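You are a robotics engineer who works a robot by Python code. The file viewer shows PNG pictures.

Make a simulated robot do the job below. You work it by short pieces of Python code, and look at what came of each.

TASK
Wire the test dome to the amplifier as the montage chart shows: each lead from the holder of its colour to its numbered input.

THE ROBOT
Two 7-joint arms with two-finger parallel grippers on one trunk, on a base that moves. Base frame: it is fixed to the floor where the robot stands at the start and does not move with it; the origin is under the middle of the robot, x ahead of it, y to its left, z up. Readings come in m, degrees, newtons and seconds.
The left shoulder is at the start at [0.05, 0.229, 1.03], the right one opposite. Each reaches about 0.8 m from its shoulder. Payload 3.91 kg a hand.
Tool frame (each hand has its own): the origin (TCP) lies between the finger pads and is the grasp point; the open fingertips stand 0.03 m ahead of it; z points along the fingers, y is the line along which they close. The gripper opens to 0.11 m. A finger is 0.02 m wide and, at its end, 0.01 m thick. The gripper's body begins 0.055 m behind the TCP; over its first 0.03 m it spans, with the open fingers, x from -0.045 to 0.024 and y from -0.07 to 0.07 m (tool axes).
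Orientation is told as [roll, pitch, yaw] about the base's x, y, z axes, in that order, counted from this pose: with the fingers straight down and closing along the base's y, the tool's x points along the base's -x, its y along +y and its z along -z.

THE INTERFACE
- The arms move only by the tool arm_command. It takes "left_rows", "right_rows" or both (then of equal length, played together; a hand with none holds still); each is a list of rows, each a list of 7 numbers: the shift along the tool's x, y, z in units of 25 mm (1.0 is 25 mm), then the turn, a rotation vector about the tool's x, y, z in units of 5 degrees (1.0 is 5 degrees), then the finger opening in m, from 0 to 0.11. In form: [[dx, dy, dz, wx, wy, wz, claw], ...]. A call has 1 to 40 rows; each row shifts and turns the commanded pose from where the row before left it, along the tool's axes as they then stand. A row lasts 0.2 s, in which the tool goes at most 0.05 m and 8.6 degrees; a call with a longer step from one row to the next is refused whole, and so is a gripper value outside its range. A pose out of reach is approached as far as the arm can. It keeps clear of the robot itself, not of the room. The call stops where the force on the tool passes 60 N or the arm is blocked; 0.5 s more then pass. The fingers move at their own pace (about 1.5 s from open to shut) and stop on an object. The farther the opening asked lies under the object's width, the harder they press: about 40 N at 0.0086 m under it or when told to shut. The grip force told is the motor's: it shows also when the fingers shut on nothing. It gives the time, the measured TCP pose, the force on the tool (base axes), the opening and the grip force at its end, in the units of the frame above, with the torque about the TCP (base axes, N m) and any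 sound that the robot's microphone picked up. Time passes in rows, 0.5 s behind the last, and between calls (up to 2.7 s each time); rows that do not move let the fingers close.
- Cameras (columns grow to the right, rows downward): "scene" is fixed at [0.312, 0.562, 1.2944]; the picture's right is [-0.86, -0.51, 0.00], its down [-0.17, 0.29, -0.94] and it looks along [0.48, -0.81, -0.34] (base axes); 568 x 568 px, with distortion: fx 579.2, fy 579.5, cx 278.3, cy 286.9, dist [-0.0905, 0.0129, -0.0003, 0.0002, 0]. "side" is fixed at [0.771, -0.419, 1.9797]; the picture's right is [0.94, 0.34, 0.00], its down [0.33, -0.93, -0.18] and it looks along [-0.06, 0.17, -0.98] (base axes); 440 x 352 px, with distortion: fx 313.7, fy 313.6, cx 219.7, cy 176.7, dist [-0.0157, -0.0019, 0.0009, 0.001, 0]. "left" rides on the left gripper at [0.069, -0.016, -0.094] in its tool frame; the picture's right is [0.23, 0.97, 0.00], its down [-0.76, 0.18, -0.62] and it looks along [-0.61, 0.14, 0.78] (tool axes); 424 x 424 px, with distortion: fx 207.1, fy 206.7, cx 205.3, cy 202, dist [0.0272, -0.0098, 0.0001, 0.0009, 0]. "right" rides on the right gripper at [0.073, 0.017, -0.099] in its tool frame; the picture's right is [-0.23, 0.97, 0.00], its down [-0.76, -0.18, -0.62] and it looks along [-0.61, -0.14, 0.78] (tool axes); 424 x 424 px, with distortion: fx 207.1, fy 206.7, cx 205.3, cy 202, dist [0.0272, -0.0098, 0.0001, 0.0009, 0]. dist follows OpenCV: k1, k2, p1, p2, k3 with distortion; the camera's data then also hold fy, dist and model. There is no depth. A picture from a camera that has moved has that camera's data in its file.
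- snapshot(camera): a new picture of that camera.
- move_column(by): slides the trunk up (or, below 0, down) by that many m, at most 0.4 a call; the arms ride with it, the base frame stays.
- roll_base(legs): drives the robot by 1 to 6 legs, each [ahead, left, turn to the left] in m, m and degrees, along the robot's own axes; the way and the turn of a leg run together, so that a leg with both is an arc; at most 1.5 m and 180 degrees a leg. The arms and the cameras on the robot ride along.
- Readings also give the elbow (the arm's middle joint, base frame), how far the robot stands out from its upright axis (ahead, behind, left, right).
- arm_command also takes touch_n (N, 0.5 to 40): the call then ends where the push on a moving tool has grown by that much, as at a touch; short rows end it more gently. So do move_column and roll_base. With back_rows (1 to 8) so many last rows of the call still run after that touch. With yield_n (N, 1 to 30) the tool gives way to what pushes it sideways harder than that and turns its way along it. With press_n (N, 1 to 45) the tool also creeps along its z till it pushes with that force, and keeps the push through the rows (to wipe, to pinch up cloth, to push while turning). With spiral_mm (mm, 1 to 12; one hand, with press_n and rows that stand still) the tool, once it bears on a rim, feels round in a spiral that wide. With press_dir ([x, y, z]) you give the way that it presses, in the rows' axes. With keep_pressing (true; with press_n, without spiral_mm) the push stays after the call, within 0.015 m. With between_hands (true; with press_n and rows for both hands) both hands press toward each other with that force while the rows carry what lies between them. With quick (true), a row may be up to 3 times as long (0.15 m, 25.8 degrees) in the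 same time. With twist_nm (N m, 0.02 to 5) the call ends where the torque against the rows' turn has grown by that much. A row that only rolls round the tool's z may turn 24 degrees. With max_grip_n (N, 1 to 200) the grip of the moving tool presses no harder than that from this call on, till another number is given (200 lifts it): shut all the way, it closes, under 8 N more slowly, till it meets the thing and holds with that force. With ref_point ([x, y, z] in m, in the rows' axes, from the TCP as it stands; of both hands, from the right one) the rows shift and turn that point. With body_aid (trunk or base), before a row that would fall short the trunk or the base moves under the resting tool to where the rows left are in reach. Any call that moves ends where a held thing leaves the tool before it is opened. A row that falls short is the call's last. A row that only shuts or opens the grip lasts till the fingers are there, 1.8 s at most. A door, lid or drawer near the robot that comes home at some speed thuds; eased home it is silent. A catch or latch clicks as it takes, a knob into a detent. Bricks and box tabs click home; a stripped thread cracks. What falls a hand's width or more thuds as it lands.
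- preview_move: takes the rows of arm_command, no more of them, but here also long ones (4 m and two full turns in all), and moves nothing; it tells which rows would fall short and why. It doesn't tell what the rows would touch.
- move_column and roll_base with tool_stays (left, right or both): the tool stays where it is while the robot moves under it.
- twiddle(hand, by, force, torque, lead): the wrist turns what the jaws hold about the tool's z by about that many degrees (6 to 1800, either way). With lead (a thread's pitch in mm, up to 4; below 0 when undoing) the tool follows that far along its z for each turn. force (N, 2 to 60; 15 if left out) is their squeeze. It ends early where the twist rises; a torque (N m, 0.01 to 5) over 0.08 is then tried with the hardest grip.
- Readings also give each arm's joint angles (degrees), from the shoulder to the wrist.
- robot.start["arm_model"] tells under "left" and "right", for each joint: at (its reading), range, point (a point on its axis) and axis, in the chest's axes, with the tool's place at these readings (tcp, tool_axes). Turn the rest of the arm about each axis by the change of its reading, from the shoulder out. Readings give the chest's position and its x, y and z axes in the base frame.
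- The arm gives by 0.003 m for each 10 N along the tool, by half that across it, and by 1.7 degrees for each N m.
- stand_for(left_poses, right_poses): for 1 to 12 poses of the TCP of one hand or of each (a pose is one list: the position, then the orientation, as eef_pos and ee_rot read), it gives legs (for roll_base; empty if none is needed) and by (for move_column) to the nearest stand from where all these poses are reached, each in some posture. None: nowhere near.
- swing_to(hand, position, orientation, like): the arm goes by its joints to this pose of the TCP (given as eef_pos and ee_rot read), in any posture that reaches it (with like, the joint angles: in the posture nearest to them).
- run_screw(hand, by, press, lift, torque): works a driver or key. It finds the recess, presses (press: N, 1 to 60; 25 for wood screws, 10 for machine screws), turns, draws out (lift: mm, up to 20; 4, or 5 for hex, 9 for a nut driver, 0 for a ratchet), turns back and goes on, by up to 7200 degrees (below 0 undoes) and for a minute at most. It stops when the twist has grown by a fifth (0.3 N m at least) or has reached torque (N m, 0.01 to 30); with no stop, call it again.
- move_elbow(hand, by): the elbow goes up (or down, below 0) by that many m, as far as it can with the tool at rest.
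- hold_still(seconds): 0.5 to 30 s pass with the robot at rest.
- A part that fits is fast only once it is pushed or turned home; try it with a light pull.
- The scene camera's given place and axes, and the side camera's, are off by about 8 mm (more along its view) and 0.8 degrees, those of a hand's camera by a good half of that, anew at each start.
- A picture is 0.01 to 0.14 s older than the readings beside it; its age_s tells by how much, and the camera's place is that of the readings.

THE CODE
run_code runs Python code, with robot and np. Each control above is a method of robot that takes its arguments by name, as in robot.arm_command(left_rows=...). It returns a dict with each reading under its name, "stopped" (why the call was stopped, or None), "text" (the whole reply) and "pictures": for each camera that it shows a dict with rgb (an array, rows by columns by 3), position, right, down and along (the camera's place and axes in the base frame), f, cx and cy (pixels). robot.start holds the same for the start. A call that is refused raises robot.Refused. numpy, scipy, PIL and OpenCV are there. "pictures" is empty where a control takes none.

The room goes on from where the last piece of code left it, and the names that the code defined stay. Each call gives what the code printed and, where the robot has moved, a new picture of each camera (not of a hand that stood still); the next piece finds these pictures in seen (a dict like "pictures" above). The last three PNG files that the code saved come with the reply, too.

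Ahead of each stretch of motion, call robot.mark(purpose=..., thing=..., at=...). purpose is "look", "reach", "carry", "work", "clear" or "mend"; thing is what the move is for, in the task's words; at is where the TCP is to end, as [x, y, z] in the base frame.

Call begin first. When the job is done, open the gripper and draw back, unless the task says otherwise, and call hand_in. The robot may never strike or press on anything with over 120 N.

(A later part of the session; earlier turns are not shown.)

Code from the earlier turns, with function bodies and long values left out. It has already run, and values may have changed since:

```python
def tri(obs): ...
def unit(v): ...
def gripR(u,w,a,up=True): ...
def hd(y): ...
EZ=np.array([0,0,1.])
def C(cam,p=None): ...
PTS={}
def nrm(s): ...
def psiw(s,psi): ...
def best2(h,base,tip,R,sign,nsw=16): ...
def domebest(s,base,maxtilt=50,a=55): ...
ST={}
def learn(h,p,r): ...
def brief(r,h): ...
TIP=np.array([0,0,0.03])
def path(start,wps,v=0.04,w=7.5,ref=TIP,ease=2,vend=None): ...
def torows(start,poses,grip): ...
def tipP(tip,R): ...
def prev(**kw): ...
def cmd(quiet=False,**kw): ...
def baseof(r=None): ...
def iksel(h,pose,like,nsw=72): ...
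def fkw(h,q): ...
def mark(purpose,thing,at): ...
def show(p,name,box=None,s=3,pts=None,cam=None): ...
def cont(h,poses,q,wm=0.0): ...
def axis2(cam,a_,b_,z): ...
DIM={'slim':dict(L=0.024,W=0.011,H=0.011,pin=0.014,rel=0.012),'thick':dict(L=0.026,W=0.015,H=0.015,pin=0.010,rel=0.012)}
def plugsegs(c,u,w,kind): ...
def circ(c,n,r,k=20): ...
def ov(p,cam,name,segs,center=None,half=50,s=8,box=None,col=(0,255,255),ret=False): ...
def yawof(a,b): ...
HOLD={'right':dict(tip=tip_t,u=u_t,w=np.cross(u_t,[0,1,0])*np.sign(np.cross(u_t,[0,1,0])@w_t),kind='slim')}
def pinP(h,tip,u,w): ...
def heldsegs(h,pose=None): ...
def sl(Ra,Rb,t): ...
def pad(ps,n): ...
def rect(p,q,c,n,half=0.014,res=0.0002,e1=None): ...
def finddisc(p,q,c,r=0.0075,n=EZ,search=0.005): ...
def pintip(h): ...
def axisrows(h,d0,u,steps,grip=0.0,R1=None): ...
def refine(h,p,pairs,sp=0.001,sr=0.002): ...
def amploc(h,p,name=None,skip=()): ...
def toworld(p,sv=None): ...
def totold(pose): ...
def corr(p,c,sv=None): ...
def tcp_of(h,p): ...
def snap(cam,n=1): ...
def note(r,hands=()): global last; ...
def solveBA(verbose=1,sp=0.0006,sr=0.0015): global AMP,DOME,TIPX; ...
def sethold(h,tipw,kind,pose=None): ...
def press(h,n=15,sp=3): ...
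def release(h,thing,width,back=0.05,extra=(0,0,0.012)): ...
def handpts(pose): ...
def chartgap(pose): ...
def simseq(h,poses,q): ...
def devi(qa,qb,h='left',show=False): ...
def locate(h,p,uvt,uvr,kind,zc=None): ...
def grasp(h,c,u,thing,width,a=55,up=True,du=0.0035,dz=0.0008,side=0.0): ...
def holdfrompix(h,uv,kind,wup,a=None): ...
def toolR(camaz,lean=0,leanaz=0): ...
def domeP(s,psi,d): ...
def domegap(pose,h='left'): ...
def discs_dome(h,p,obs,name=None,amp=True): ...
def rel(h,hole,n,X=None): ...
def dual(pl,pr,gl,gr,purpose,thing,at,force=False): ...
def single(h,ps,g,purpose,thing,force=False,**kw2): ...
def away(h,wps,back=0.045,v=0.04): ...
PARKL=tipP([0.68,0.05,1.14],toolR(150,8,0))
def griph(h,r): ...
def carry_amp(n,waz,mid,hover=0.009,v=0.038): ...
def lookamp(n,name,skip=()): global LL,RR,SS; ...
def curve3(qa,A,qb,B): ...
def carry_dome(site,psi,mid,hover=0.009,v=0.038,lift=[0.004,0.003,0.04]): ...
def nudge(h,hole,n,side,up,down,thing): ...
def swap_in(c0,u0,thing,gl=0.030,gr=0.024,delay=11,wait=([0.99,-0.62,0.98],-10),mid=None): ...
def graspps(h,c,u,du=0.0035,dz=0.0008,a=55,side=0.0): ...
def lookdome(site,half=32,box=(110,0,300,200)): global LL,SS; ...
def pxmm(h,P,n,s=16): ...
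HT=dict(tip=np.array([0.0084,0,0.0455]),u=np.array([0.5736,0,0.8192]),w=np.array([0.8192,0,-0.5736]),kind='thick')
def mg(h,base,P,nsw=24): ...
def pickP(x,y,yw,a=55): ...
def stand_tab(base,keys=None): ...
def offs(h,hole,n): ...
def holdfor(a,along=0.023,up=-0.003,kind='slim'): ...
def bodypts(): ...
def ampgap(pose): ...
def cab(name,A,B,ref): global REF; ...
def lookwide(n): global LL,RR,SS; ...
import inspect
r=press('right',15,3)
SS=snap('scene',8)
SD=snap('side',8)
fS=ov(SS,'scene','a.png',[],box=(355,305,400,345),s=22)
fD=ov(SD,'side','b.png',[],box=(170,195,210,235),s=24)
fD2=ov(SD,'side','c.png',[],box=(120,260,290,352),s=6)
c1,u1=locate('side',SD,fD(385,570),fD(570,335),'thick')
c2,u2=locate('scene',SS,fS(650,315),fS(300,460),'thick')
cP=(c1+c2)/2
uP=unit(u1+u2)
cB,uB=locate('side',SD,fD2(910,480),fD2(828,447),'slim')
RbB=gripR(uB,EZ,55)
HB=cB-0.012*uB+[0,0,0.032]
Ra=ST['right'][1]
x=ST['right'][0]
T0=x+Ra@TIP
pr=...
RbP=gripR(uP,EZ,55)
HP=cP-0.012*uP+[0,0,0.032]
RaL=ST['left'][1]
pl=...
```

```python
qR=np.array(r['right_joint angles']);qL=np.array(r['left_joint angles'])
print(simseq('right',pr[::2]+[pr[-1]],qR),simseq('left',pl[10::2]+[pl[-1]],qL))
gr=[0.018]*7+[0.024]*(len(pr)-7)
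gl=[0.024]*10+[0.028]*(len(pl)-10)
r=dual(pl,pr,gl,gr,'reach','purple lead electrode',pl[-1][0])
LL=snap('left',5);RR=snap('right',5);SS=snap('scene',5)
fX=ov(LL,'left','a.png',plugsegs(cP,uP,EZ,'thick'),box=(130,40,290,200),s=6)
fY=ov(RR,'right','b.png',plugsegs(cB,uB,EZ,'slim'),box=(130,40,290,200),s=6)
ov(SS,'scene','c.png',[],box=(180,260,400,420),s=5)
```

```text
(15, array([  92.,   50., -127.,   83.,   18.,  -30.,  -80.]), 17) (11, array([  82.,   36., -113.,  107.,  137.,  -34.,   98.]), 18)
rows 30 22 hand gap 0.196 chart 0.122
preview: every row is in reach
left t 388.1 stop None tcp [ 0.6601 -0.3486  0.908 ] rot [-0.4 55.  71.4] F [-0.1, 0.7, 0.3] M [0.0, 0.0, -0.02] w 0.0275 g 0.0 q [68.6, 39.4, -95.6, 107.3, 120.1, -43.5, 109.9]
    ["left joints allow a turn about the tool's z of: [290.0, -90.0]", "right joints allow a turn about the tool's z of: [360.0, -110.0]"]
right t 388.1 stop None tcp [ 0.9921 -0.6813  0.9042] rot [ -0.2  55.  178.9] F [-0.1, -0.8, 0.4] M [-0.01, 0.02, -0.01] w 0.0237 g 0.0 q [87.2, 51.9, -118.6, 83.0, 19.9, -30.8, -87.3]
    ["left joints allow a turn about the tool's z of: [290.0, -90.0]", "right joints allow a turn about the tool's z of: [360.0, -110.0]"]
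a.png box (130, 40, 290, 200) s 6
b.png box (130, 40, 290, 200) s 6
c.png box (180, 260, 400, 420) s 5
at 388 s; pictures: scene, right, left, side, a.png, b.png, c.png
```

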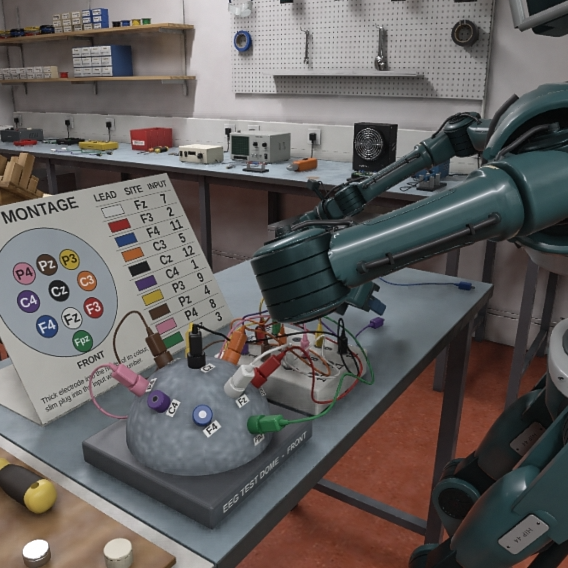

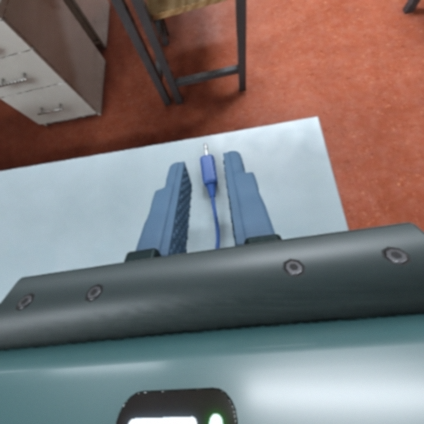

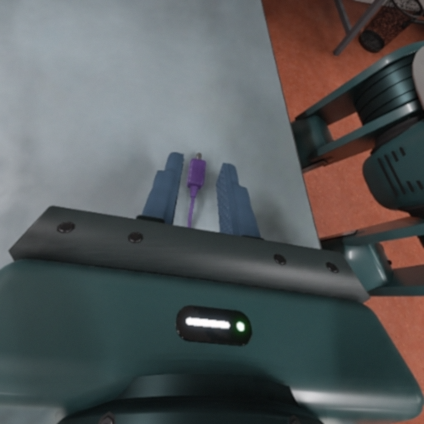

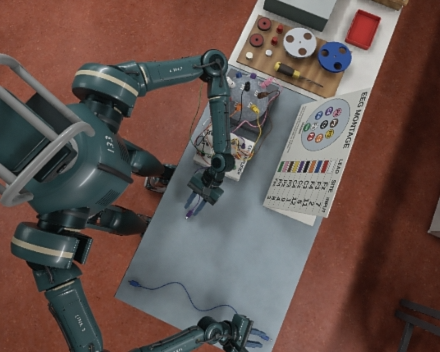

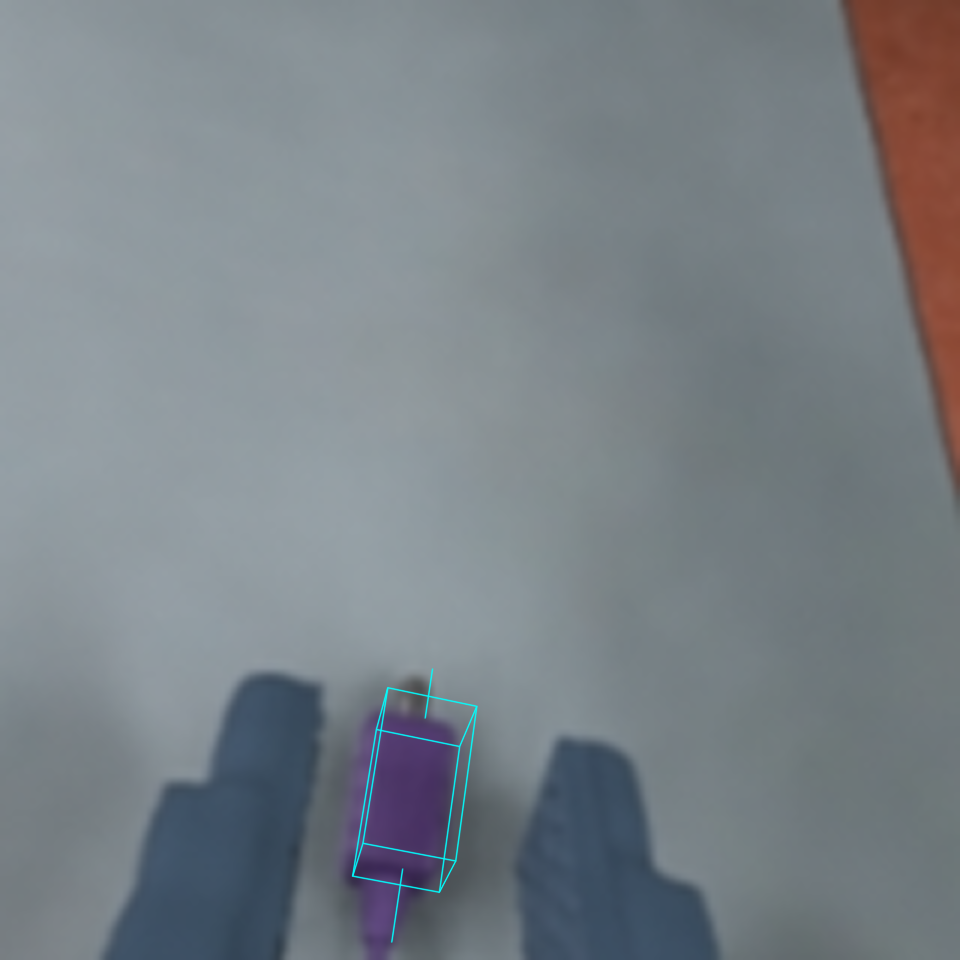

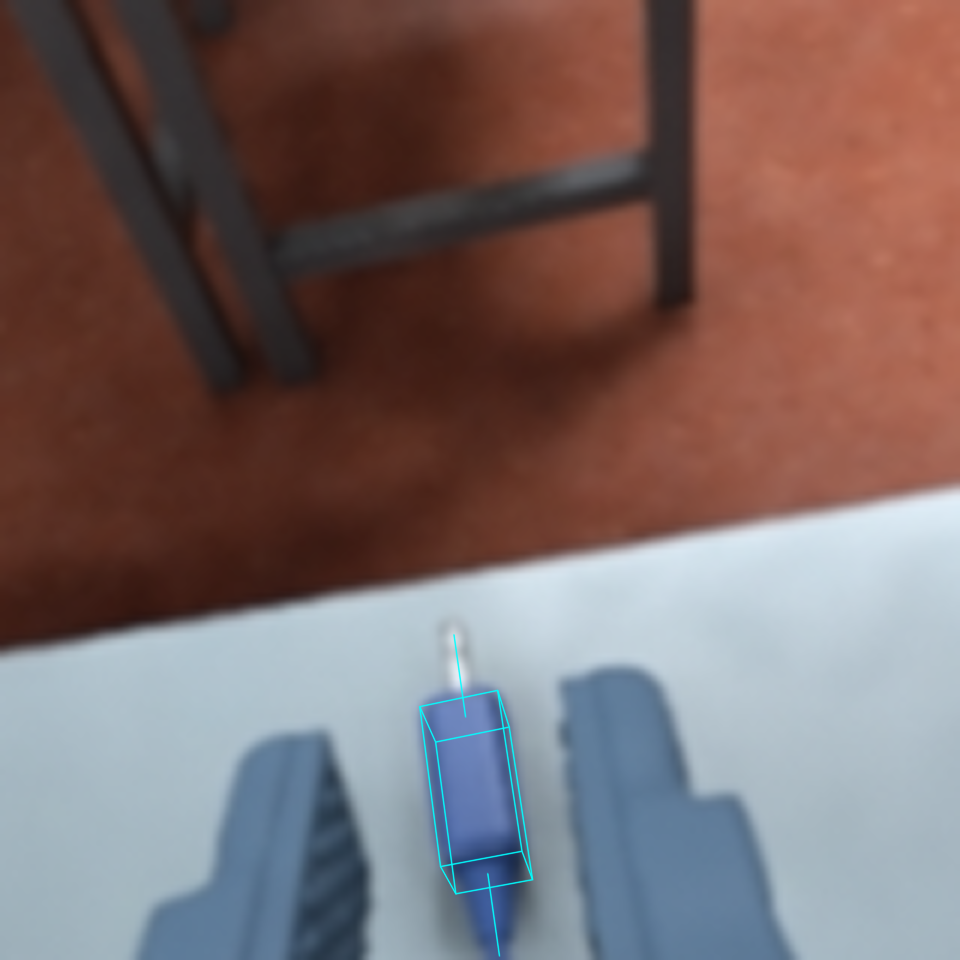

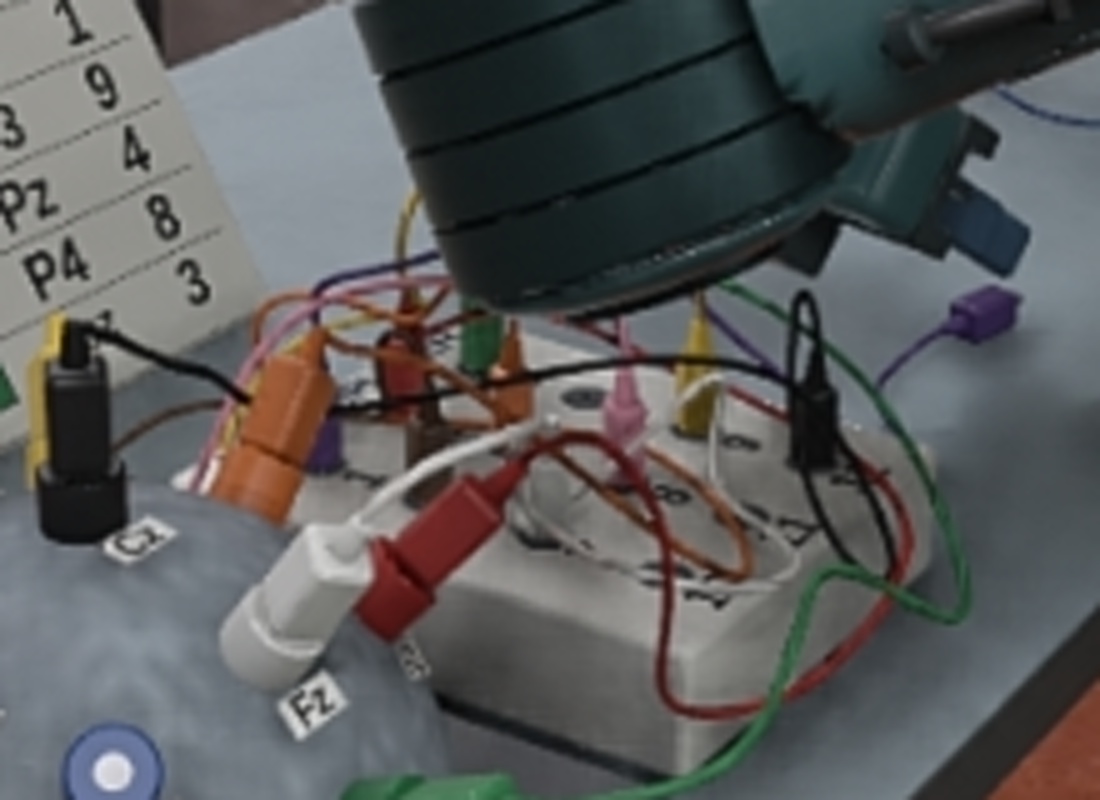

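```python
cP,uP=locate('left',LL,fX(416,678),fX(378,950),'thick')
cB,uB=locate('right',RR,fY(453,622),fY(499,955),'slim')
ps,T=graspps('left',cP,uP,du=0.003)
print('ampgap',ampgap(ps[-1]),ampgap(ST['left']))
x,R=ps[-1]
for d in [0.1,0.15,0.2,0.25,0.3]: print(d,(x-R[:,2]*d).round(3))
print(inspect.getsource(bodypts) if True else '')
fX=ov(LL,'left','a.png',plugsegs(cP,uP,EZ,'thick'),box=(160,130,240,220),s=11)
```

```text
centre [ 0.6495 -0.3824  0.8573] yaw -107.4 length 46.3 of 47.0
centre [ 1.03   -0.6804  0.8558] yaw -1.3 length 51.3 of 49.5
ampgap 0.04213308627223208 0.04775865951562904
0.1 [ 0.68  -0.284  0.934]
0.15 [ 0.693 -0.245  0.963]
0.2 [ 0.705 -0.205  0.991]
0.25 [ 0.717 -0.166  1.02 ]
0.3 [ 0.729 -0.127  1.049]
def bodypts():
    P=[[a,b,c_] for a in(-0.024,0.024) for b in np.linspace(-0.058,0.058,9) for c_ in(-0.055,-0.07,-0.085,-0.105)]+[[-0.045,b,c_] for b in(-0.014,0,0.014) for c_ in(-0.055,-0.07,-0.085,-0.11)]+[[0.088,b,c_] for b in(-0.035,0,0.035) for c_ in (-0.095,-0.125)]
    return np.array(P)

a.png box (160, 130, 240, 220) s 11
at 388 s; pictures: a.png
```

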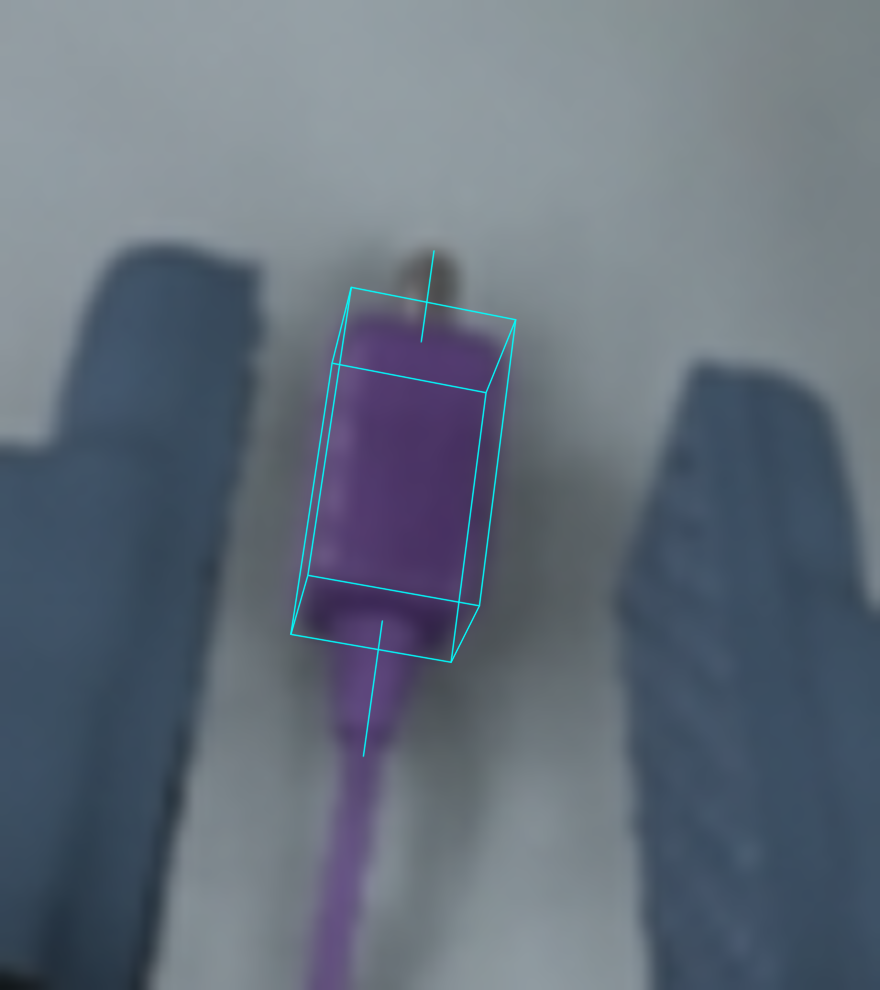

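```python
r=grasp('left',cP,uP,'purple lead electrode',0.027,du=0.003)
hh=griph('left',r);print(hh)
LL=snap('left',5)
HOLD['left']=dict(HT) if isinstance(HT,dict) else HOLD['left']
fX=ov(LL,'left','a.png',heldsegs('left'),box=(160,110,250,210),s=10)
```

```text
left t 390.3 stop None tcp [ 0.6545 -0.3609  0.8753] rot [-0.4 55.1 72.5] F [-0.6, 0.1, 0.1] M [0.07, 0.03, 0.01] w 0.0139 g 39.4 q [65.8, 36.4, -98.3, 104.4, 118.6, -39.3, 108.5]
    ["left joints allow a turn about the tool's z of: [290.0, -90.0]"]
tip-T [-1.3  0.8 -1.1]
tip heights 7.9 7.5
0.007732091676534325
a.png box (160, 110, 250, 210) s 10
at 390 s; pictures: scene, left, side, a.png
```

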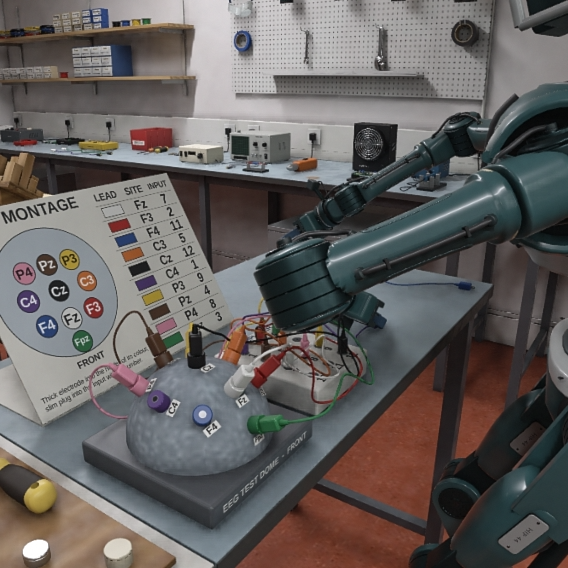

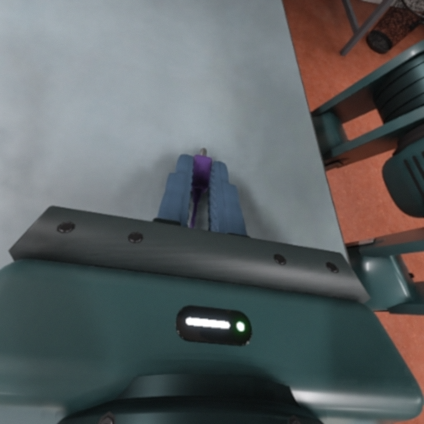

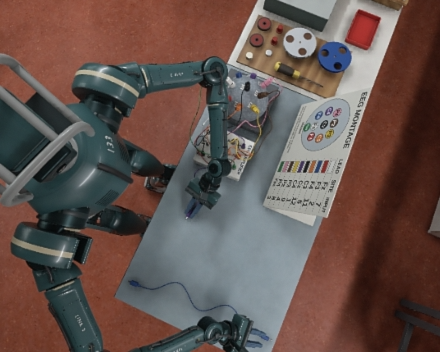

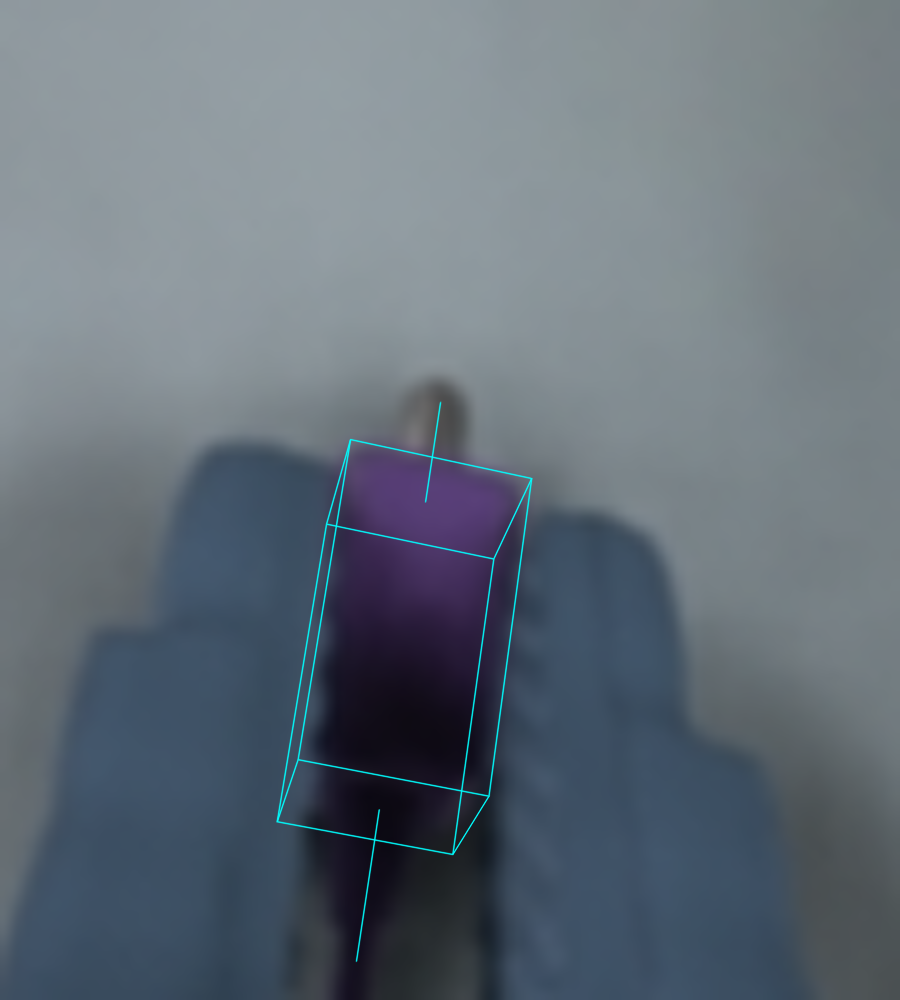

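```python
holdfrompix('left',fX(438,393),'thick',-0.0015)
qL=np.array(r['left_joint angles'])
B0=baseof()
def seated(site): return [PTS[site]+t*nrm(site) for t in (0.005,0.015,0.026,0.038)]
def fingerpts(pose,wd=0.014):
    x,R=pose;P=[[a,s*(wd/2+b),c_] for a in(-0.01,0.01) for s in(-1,1) for b in(0,0.01) for c_ in (0.03,0.015,0,-0.02,-0.04)]
    return x+np.vstack([np.array(P),bodypts()])@R.T
for psi in (-90,-75,-60,-45,-30,-15,0,30):
    Pz=domeP('C4',psi,-0.009);F=fingerpts(Pz,0.026)
    g={s:round(np.linalg.norm(F[:,None]-np.array(seated(s))[None],axis=2).min(),3) for s in ('P4','Cz','Pz','Fz')}
    print(psi,round(mg('left',B0,Pz)),round(mg('left',B0,domeP('C4',psi,0.05))),'z',Pz[1][:,2].round(2),'x',Pz[1][:,0].round(2),'chart',round(chartgap(Pz),3),g)
```

```text
hold tip [ 9.  -0.3 45.6] along 17.9 up -1.5 u [ 0.5724 -0.      0.82  ]
-90 38 34 z [ 0.54 -0.58 -0.61] x [-0.84 -0.34 -0.43] chart 0.223 {'P4': np.float64(0.053), 'Cz': np.float64(0.057), 'Pz': np.float64(0.083), 'Fz': np.float64(0.076)}
-75 36 36 z [ 0.53 -0.47 -0.71] x [-0.82 -0.5  -0.28] chart 0.229 {'P4': np.float64(0.049), 'Cz': np.float64(0.054), 'Pz': np.float64(0.081), 'Fz': np.float64(0.08)}
-60 39 43 z [ 0.48 -0.36 -0.8 ] x [-0.75 -0.65 -0.15] chart 0.227 {'P4': np.float64(0.045), 'Cz': np.float64(0.054), 'Pz': np.float64(0.078), 'Fz': np.float64(0.084)}
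-45 48 44 z [ 0.39 -0.27 -0.88] x [-0.62 -0.78 -0.04] chart 0.221 {'P4': np.float64(0.042), 'Cz': np.float64(0.056), 'Pz': np.float64(0.074), 'Fz': np.float64(0.086)}
-30 45 40 z [ 0.28 -0.19 -0.94] x [-0.46 -0.89  0.05] chart 0.216 {'P4': np.float64(0.04), 'Cz': np.float64(0.06), 'Pz': np.float64(0.072), 'Fz': np.float64(0.083)}
-15 44 39 z [ 0.14 -0.14 -0.98] x [-0.27 -0.96  0.1 ] chart 0.213 {'P4': np.float64(0.037), 'Cz': np.float64(0.064), 'Pz': np.float64(0.072), 'Fz': np.float64(0.078)}
0 32 31 z [-0.01 -0.12 -0.99] x [-0.05 -0.99  0.12] chart 0.211 {'P4': np.float64(0.034), 'Cz': np.float64(0.067), 'Pz': np.float64(0.074), 'Fz': np.float64(0.075)}
30 26 23 z [-0.3  -0.16 -0.94] x [ 0.36 -0.93  0.05] chart 0.193 {'P4': np.float64(0.035), 'Cz': np.float64(0.06), 'Pz': np.float64(0.082), 'Fz': np.float64(0.073)}
at 390 s; pictures: none, as the robot has not moved
```

```python
ps=carry_dome('C4',-55,[([0.685,-0.35,1.0],0.12),([0.745,-0.20,1.10],0.4),([0.755,0.02,1.12],0.75),([0.715,0.17,1.07],0.97)],hover=0.009,v=0.038,lift=[0.004,0.004,0.04])
print(len(ps),simseq('left',ps[::2]+[ps[-1]],qL))
r=single('left',ps,0.0,'carry','purple lead electrode to holder C4')
fL,fS=lookdome('C4',box=(100,0,320,220))
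```

```text
25 (29, array([ 81.,  98., -87.,  92., 118., -63.,  23.]), 26)
rows 25 chart 0.166
preview: every row is in reach
left t 395.9 stop None tcp [0.6809 0.1812 1.0075] rot [-33.1  -6.3  44.4] F [0.5, 0.6, -0.1] M [0.0, 0.02, 0.0] w 0.0139 g 39.5 q [80.9, 98.2, -84.8, 91.8, 117.9, -64.4, 24.3]
    ["left joints allow a turn about the tool's z of: [190.0, -150.0]"]
side 1.2 up(w) 1.5 height 10.0, tilt 0.2
a.png box (100, 0, 320, 220) s 5
b.png box (114, 361, 178, 425) s 14
at 396 s; pictures: scene, left, side, a.png, b.png
```

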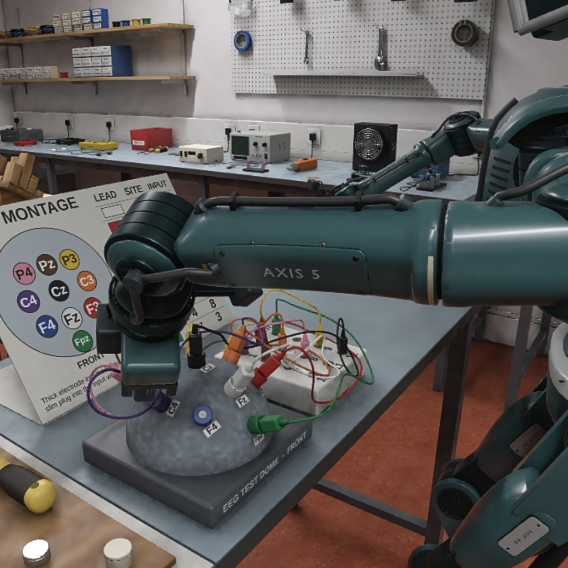

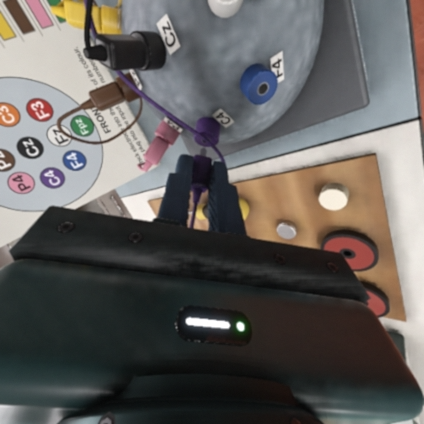

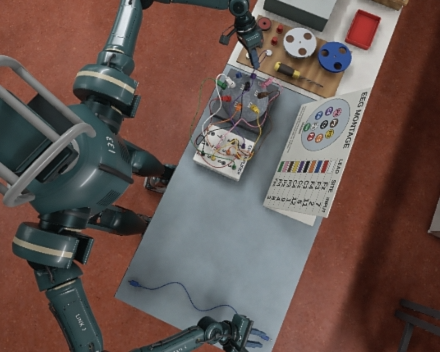

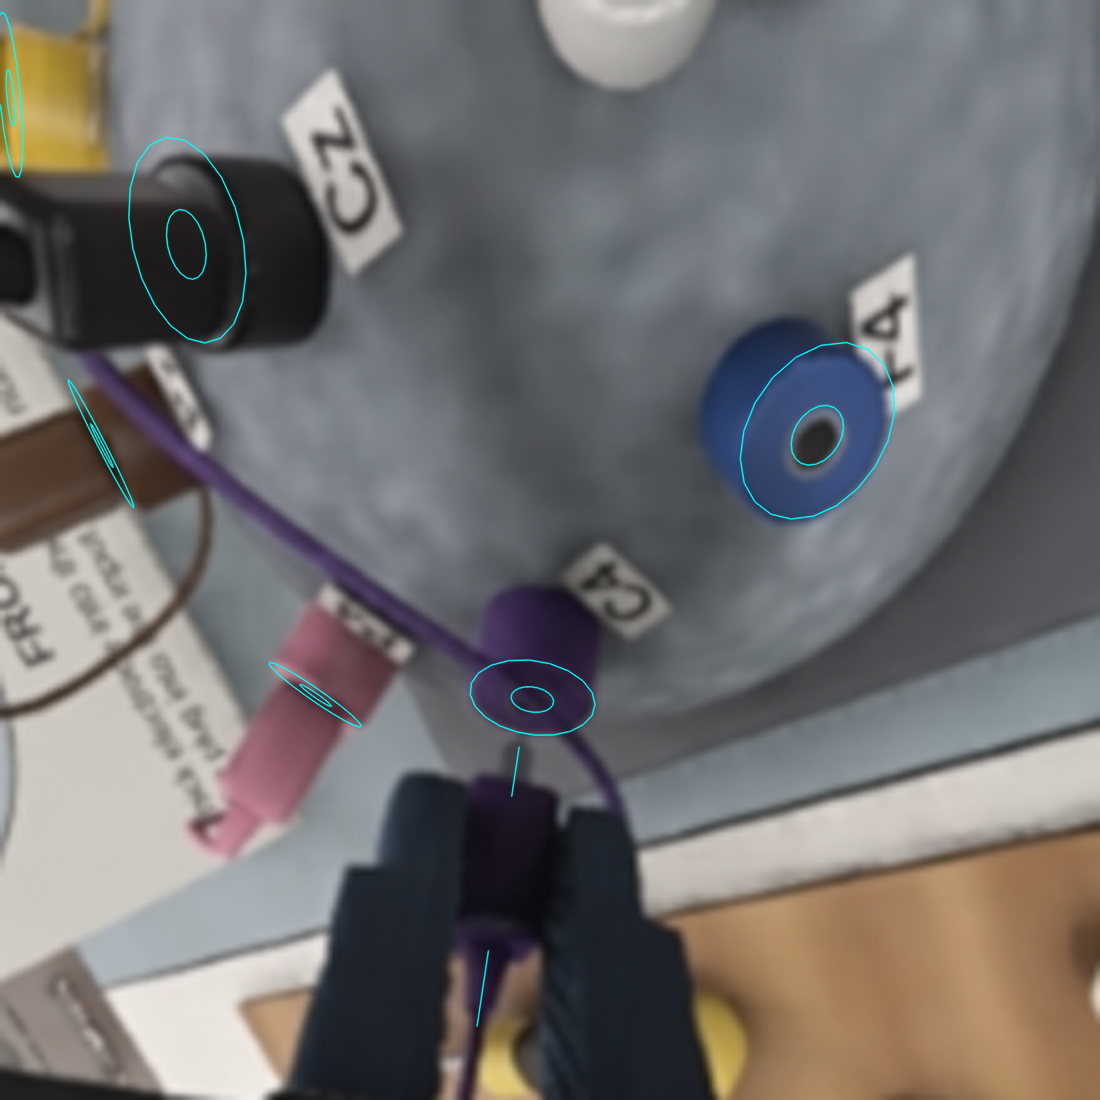

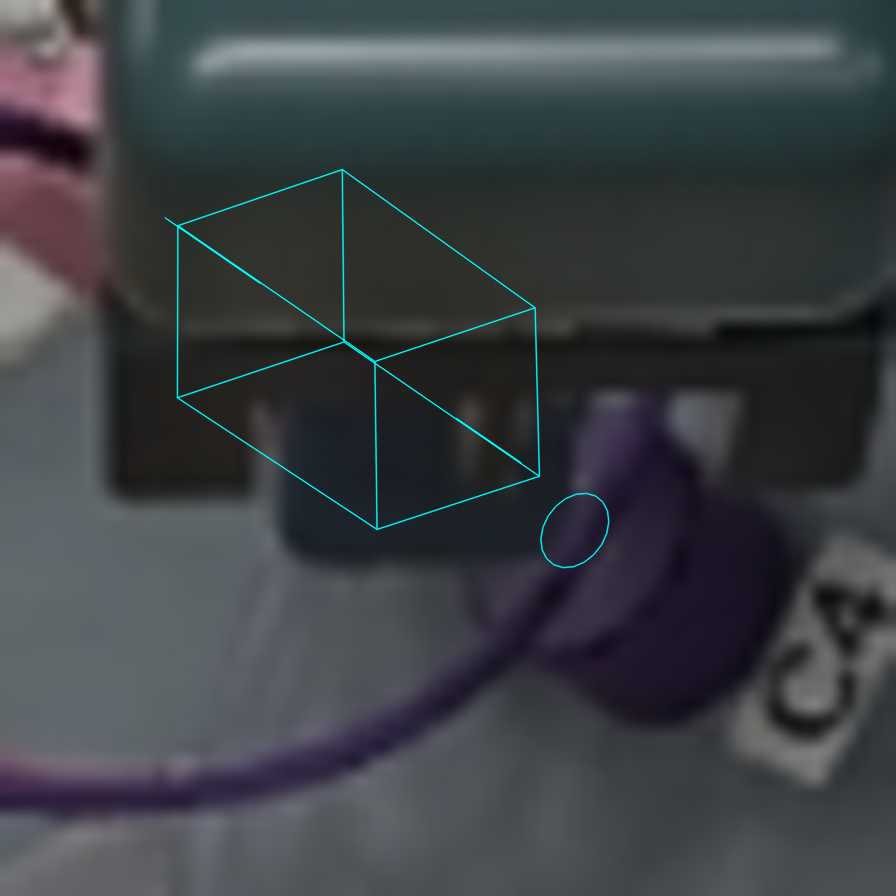

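```python
LL=snap('left',8);SS=snap('scene',8);SD=snap('side',8)
fL=ov(LL,'left','a.png',[],box=(70,0,290,240),s=4.5)
fS=ov(SS,'scene','b.png',[],box=(75,310,245,440),s=6)
fD=ov(SD,'side','c.png',[],box=(190,50,290,190),s=7.5)
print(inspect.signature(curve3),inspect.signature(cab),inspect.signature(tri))
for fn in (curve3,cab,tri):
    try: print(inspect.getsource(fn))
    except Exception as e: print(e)
```

```text
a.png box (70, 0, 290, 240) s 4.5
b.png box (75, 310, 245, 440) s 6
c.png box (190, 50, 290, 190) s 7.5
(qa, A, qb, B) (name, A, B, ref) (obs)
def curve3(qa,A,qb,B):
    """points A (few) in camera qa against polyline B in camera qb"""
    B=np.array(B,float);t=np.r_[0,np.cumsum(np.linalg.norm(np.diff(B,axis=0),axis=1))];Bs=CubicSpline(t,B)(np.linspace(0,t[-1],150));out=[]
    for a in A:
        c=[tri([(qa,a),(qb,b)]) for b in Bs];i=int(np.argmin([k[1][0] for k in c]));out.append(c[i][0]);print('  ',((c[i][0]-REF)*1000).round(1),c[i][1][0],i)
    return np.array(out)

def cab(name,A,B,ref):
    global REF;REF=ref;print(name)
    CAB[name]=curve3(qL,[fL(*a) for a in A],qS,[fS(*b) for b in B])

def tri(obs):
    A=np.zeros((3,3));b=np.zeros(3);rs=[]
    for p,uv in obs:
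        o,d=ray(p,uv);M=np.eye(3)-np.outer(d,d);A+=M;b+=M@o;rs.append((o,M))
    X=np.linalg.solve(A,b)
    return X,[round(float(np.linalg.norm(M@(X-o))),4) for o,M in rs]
at 396 s; pictures: a.png, b.png, c.png
```

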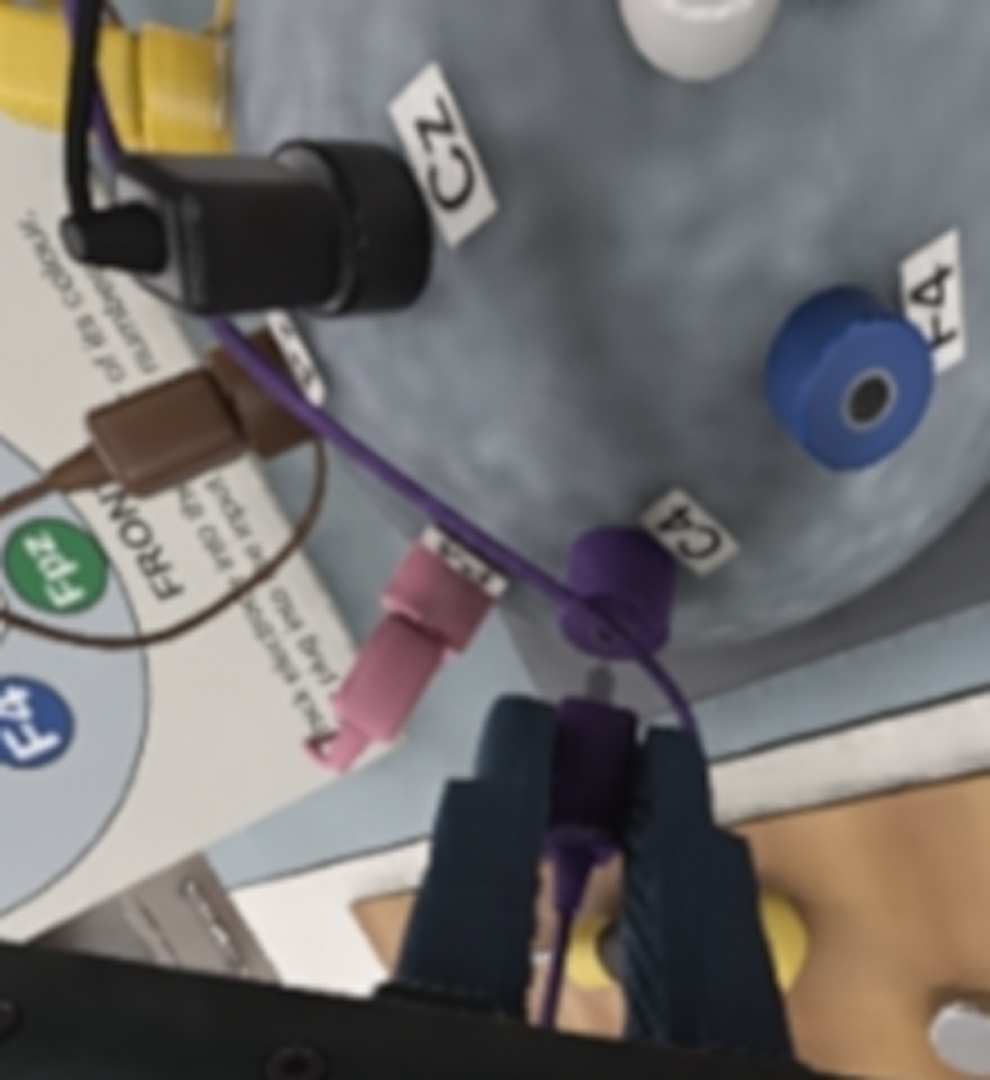

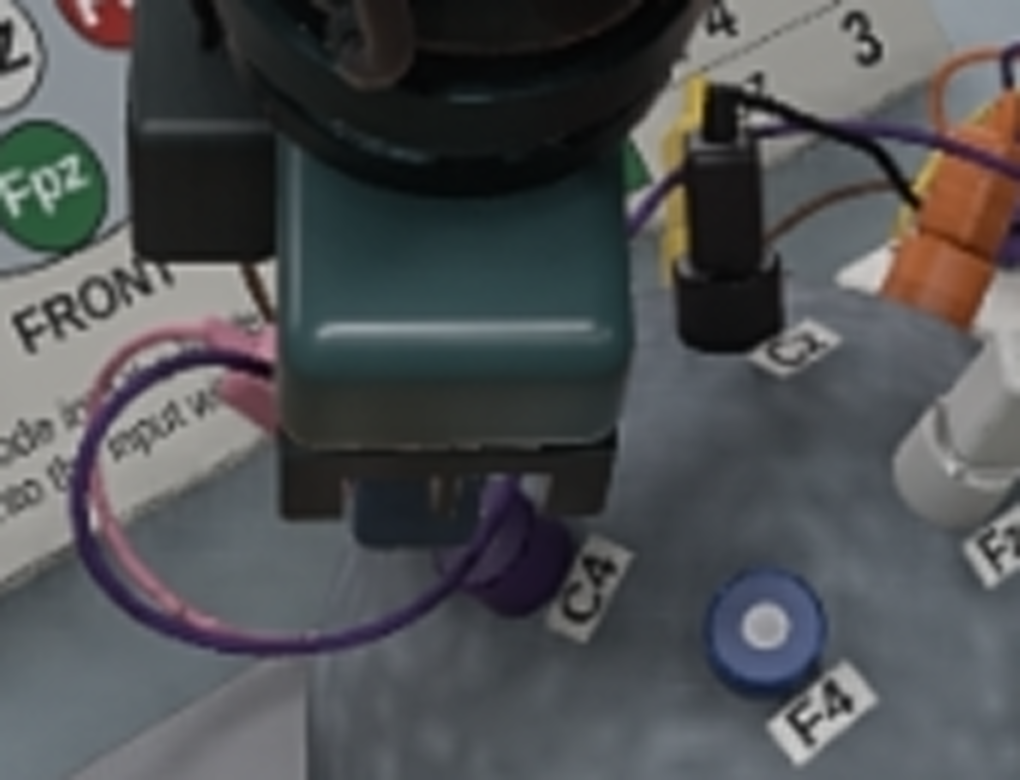

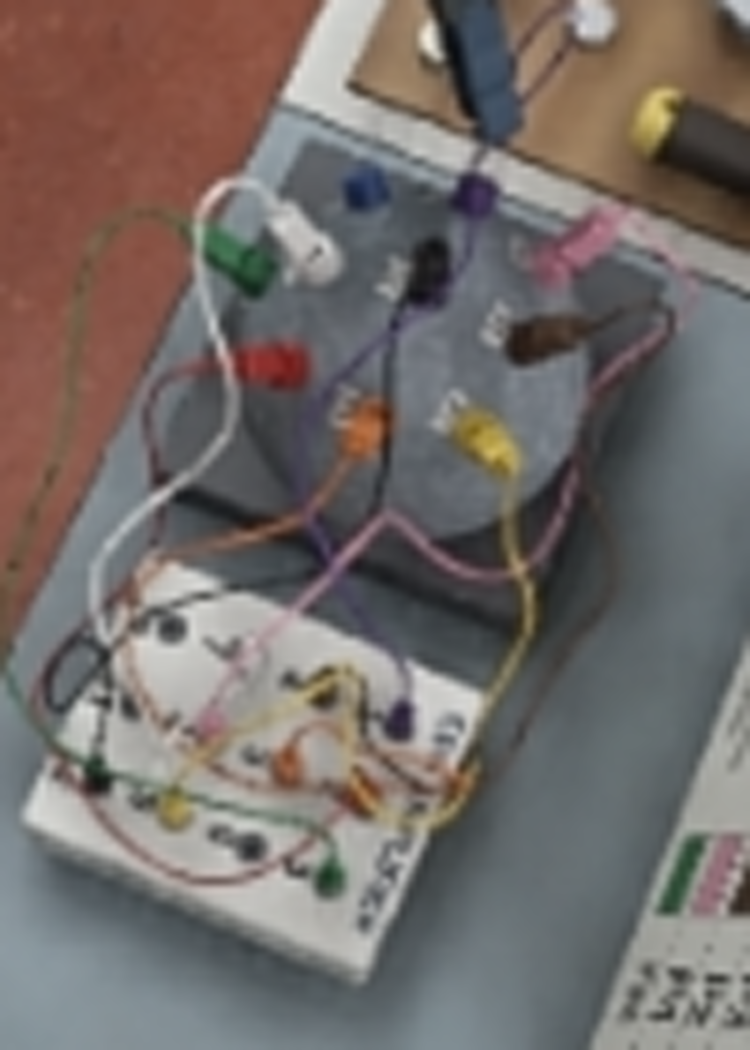

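```python
qLc=C('left',LL);qSc=C('scene',SS);qDc=C('side',SD)
fL=ov(LL,'left','a.png',circ(PTS['C4'],nrm('C4'),0.0103)+circ(PTS['C4'],nrm('C4'),0.003),box=(175,100,245,180),s=13)
fS=ov(SS,'scene','b.png',circ(PTS['C4'],nrm('C4'),0.0103),box=(125,375,185,430),s=17)
p2=discs_dome('left',LL,{'F4':(100+815/5-0.5+0.1,441/5-0.5+0.1)},amp=False) if False else None
print(fL(0,0),fS(0,0))
```

```text
a.png box (175, 100, 245, 180) s 13
b.png box (125, 375, 185, 430) s 17
(174.53846153846155, 99.53846153846153) (124.52941176470588, 374.52941176470586)
at 396 s; pictures: a.png, b.png
```

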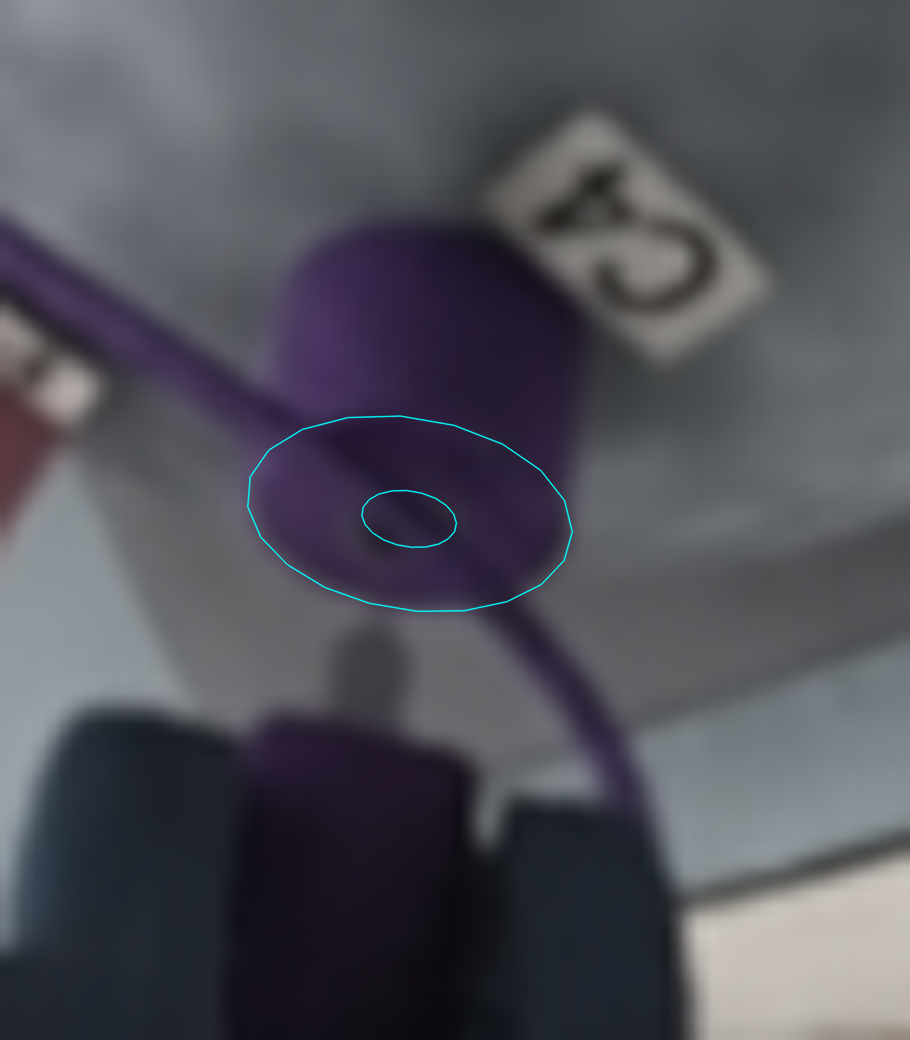

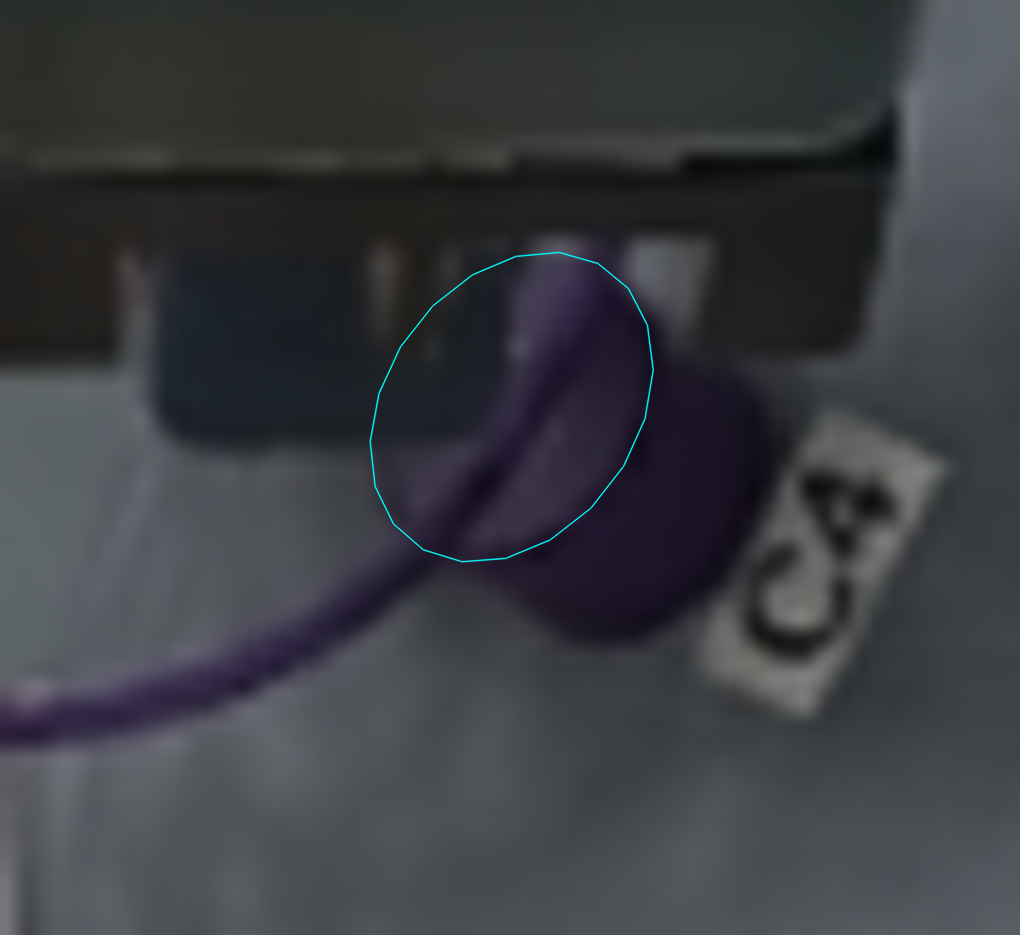

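```python
n=nrm('C4');P4_=PTS['C4'];ex_=unit(np.array([1.,0,0])-n[0]*n);em=np.cross(n,ex_);print(ex_,em)
REF=P4_
A=[(250,405),(320,445),(400,497),(470,565),(530,640),(600,740),(630,810)]
B=[(625,200),(590,290),(545,375),(495,465),(440,540),(340,620),(220,685),(100,718),(0,722)]
Cv=curve3(qLc,[fL(*a) for a in A],qSc,[fS(*b) for b in B])
for X in Cv: d=(X-P4_)*1000;print('x %.1f mer %.1f h %.1f'%(d@ex_,d@em,d@n))
d=(pintip('left')-P4_)*1000;print('pin',d@ex_,d@em,d@n)
```

```text
[ 0.9993 -0.0245 -0.0273] [ 0.      0.7451 -0.667 ]
   [ 43.3 -14.  -42.6] 0.0 112
   [-3.4 -6.2  8.7] 0.0 10
   [-2.4 -1.4  2.8] 0.0 31
   [-5.4  4.1  3.6] 0.0 39
   [-11.2   9.3   9.2] 0.0 36
   [-19.7  15.   18.6] 0.0 25
   [-26.   17.8  27.3] 0.0 10
x 44.7 mer 18.0 h -39.4
x -3.5 mer -10.4 h 2.2
x -2.4 mer -2.9 h 1.1
x -5.6 mer 0.7 h 5.2
x -11.7 mer 0.8 h 12.6
x -20.5 mer -1.2 h 23.2
x -27.1 mer -5.0 h 31.2
pin -0.6405098333264415 -1.8178836734765214 9.981466678884097
at 396 s; pictures: none, as the robot has not moved
```

```python
fL5=lambda u,v:(100+(u+0.5)/5-0.5,(v+0.5)/5-0.5)
p2=discs_dome('left',LL,{'F4':fL5(815,441),'C4':fL(402,524)},amp=False)
print(rel('left',P4_,n))
R=ST['left'][1]
def pinat(X,R,h='left'): return (np.array(X)-R@HOLD[h]['tip'],R)
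F=lambda a,b,c:P4_+(a*ex_+b*em+c*n)/1000
pts=[(-4.5,-3,8),(-7.8,-4.3,4.5),(-8,-4.5,1.2),(-7,-4.5,0.4),(-3.5,-4.5,0.4),(0.5,-4.5,0.4),(4.5,-4,0.4),(8,-3,0.2),(10.5,-2,0.0)]
ps=[pinat(F(*p),R) for p in pts]
mark('work','purple cable off holder C4',ps[-1][0])
r=cmd(left_rows=torows(ST['left'],ps,0.0))
d=(pintip('left')-P4_)*1000;print('pin',d@ex_,d@em,d@n)
LL=snap('left',6);SS=snap('scene',6)
fL=ov(LL,'left','a.png',circ(PTS['C4'],nrm('C4'),0.0103)+circ(PTS['C4'],nrm('C4'),0.003),box=(165,100,255,190),s=11)
fS=ov(SS,'scene','b.png',circ(PTS['C4'],nrm('C4'),0.0103),box=(75,350,195,440),s=8)
```

```text
discs [] corr [ 0.2 -0.4 -0.3] [-0.    0.04 -0.04] rms 0.18
side 1.0 up(w) 2.0 height 9.6, tilt 0.2
left t 398.1 stop None tcp [0.6932 0.1741 0.9998] rot [-33.1  -6.2  44.5] F [0.2, -0.4, 0.3] M [-0.02, 0.08, -0.01] w 0.0139 g 39.9 q [79.8, 96.1, -85.0, 91.2, 117.5, -62.6, 25.2]
    ["left joints allow a turn about the tool's z of: [190.0, -140.0]"]
pin 12.007195658512563 -2.0015290276329085 -0.09047571981399685
a.png box (165, 100, 255, 190) s 11
b.png box (75, 350, 195, 440) s 8
at 398 s; pictures: scene, left, side, a.png, b.png
```

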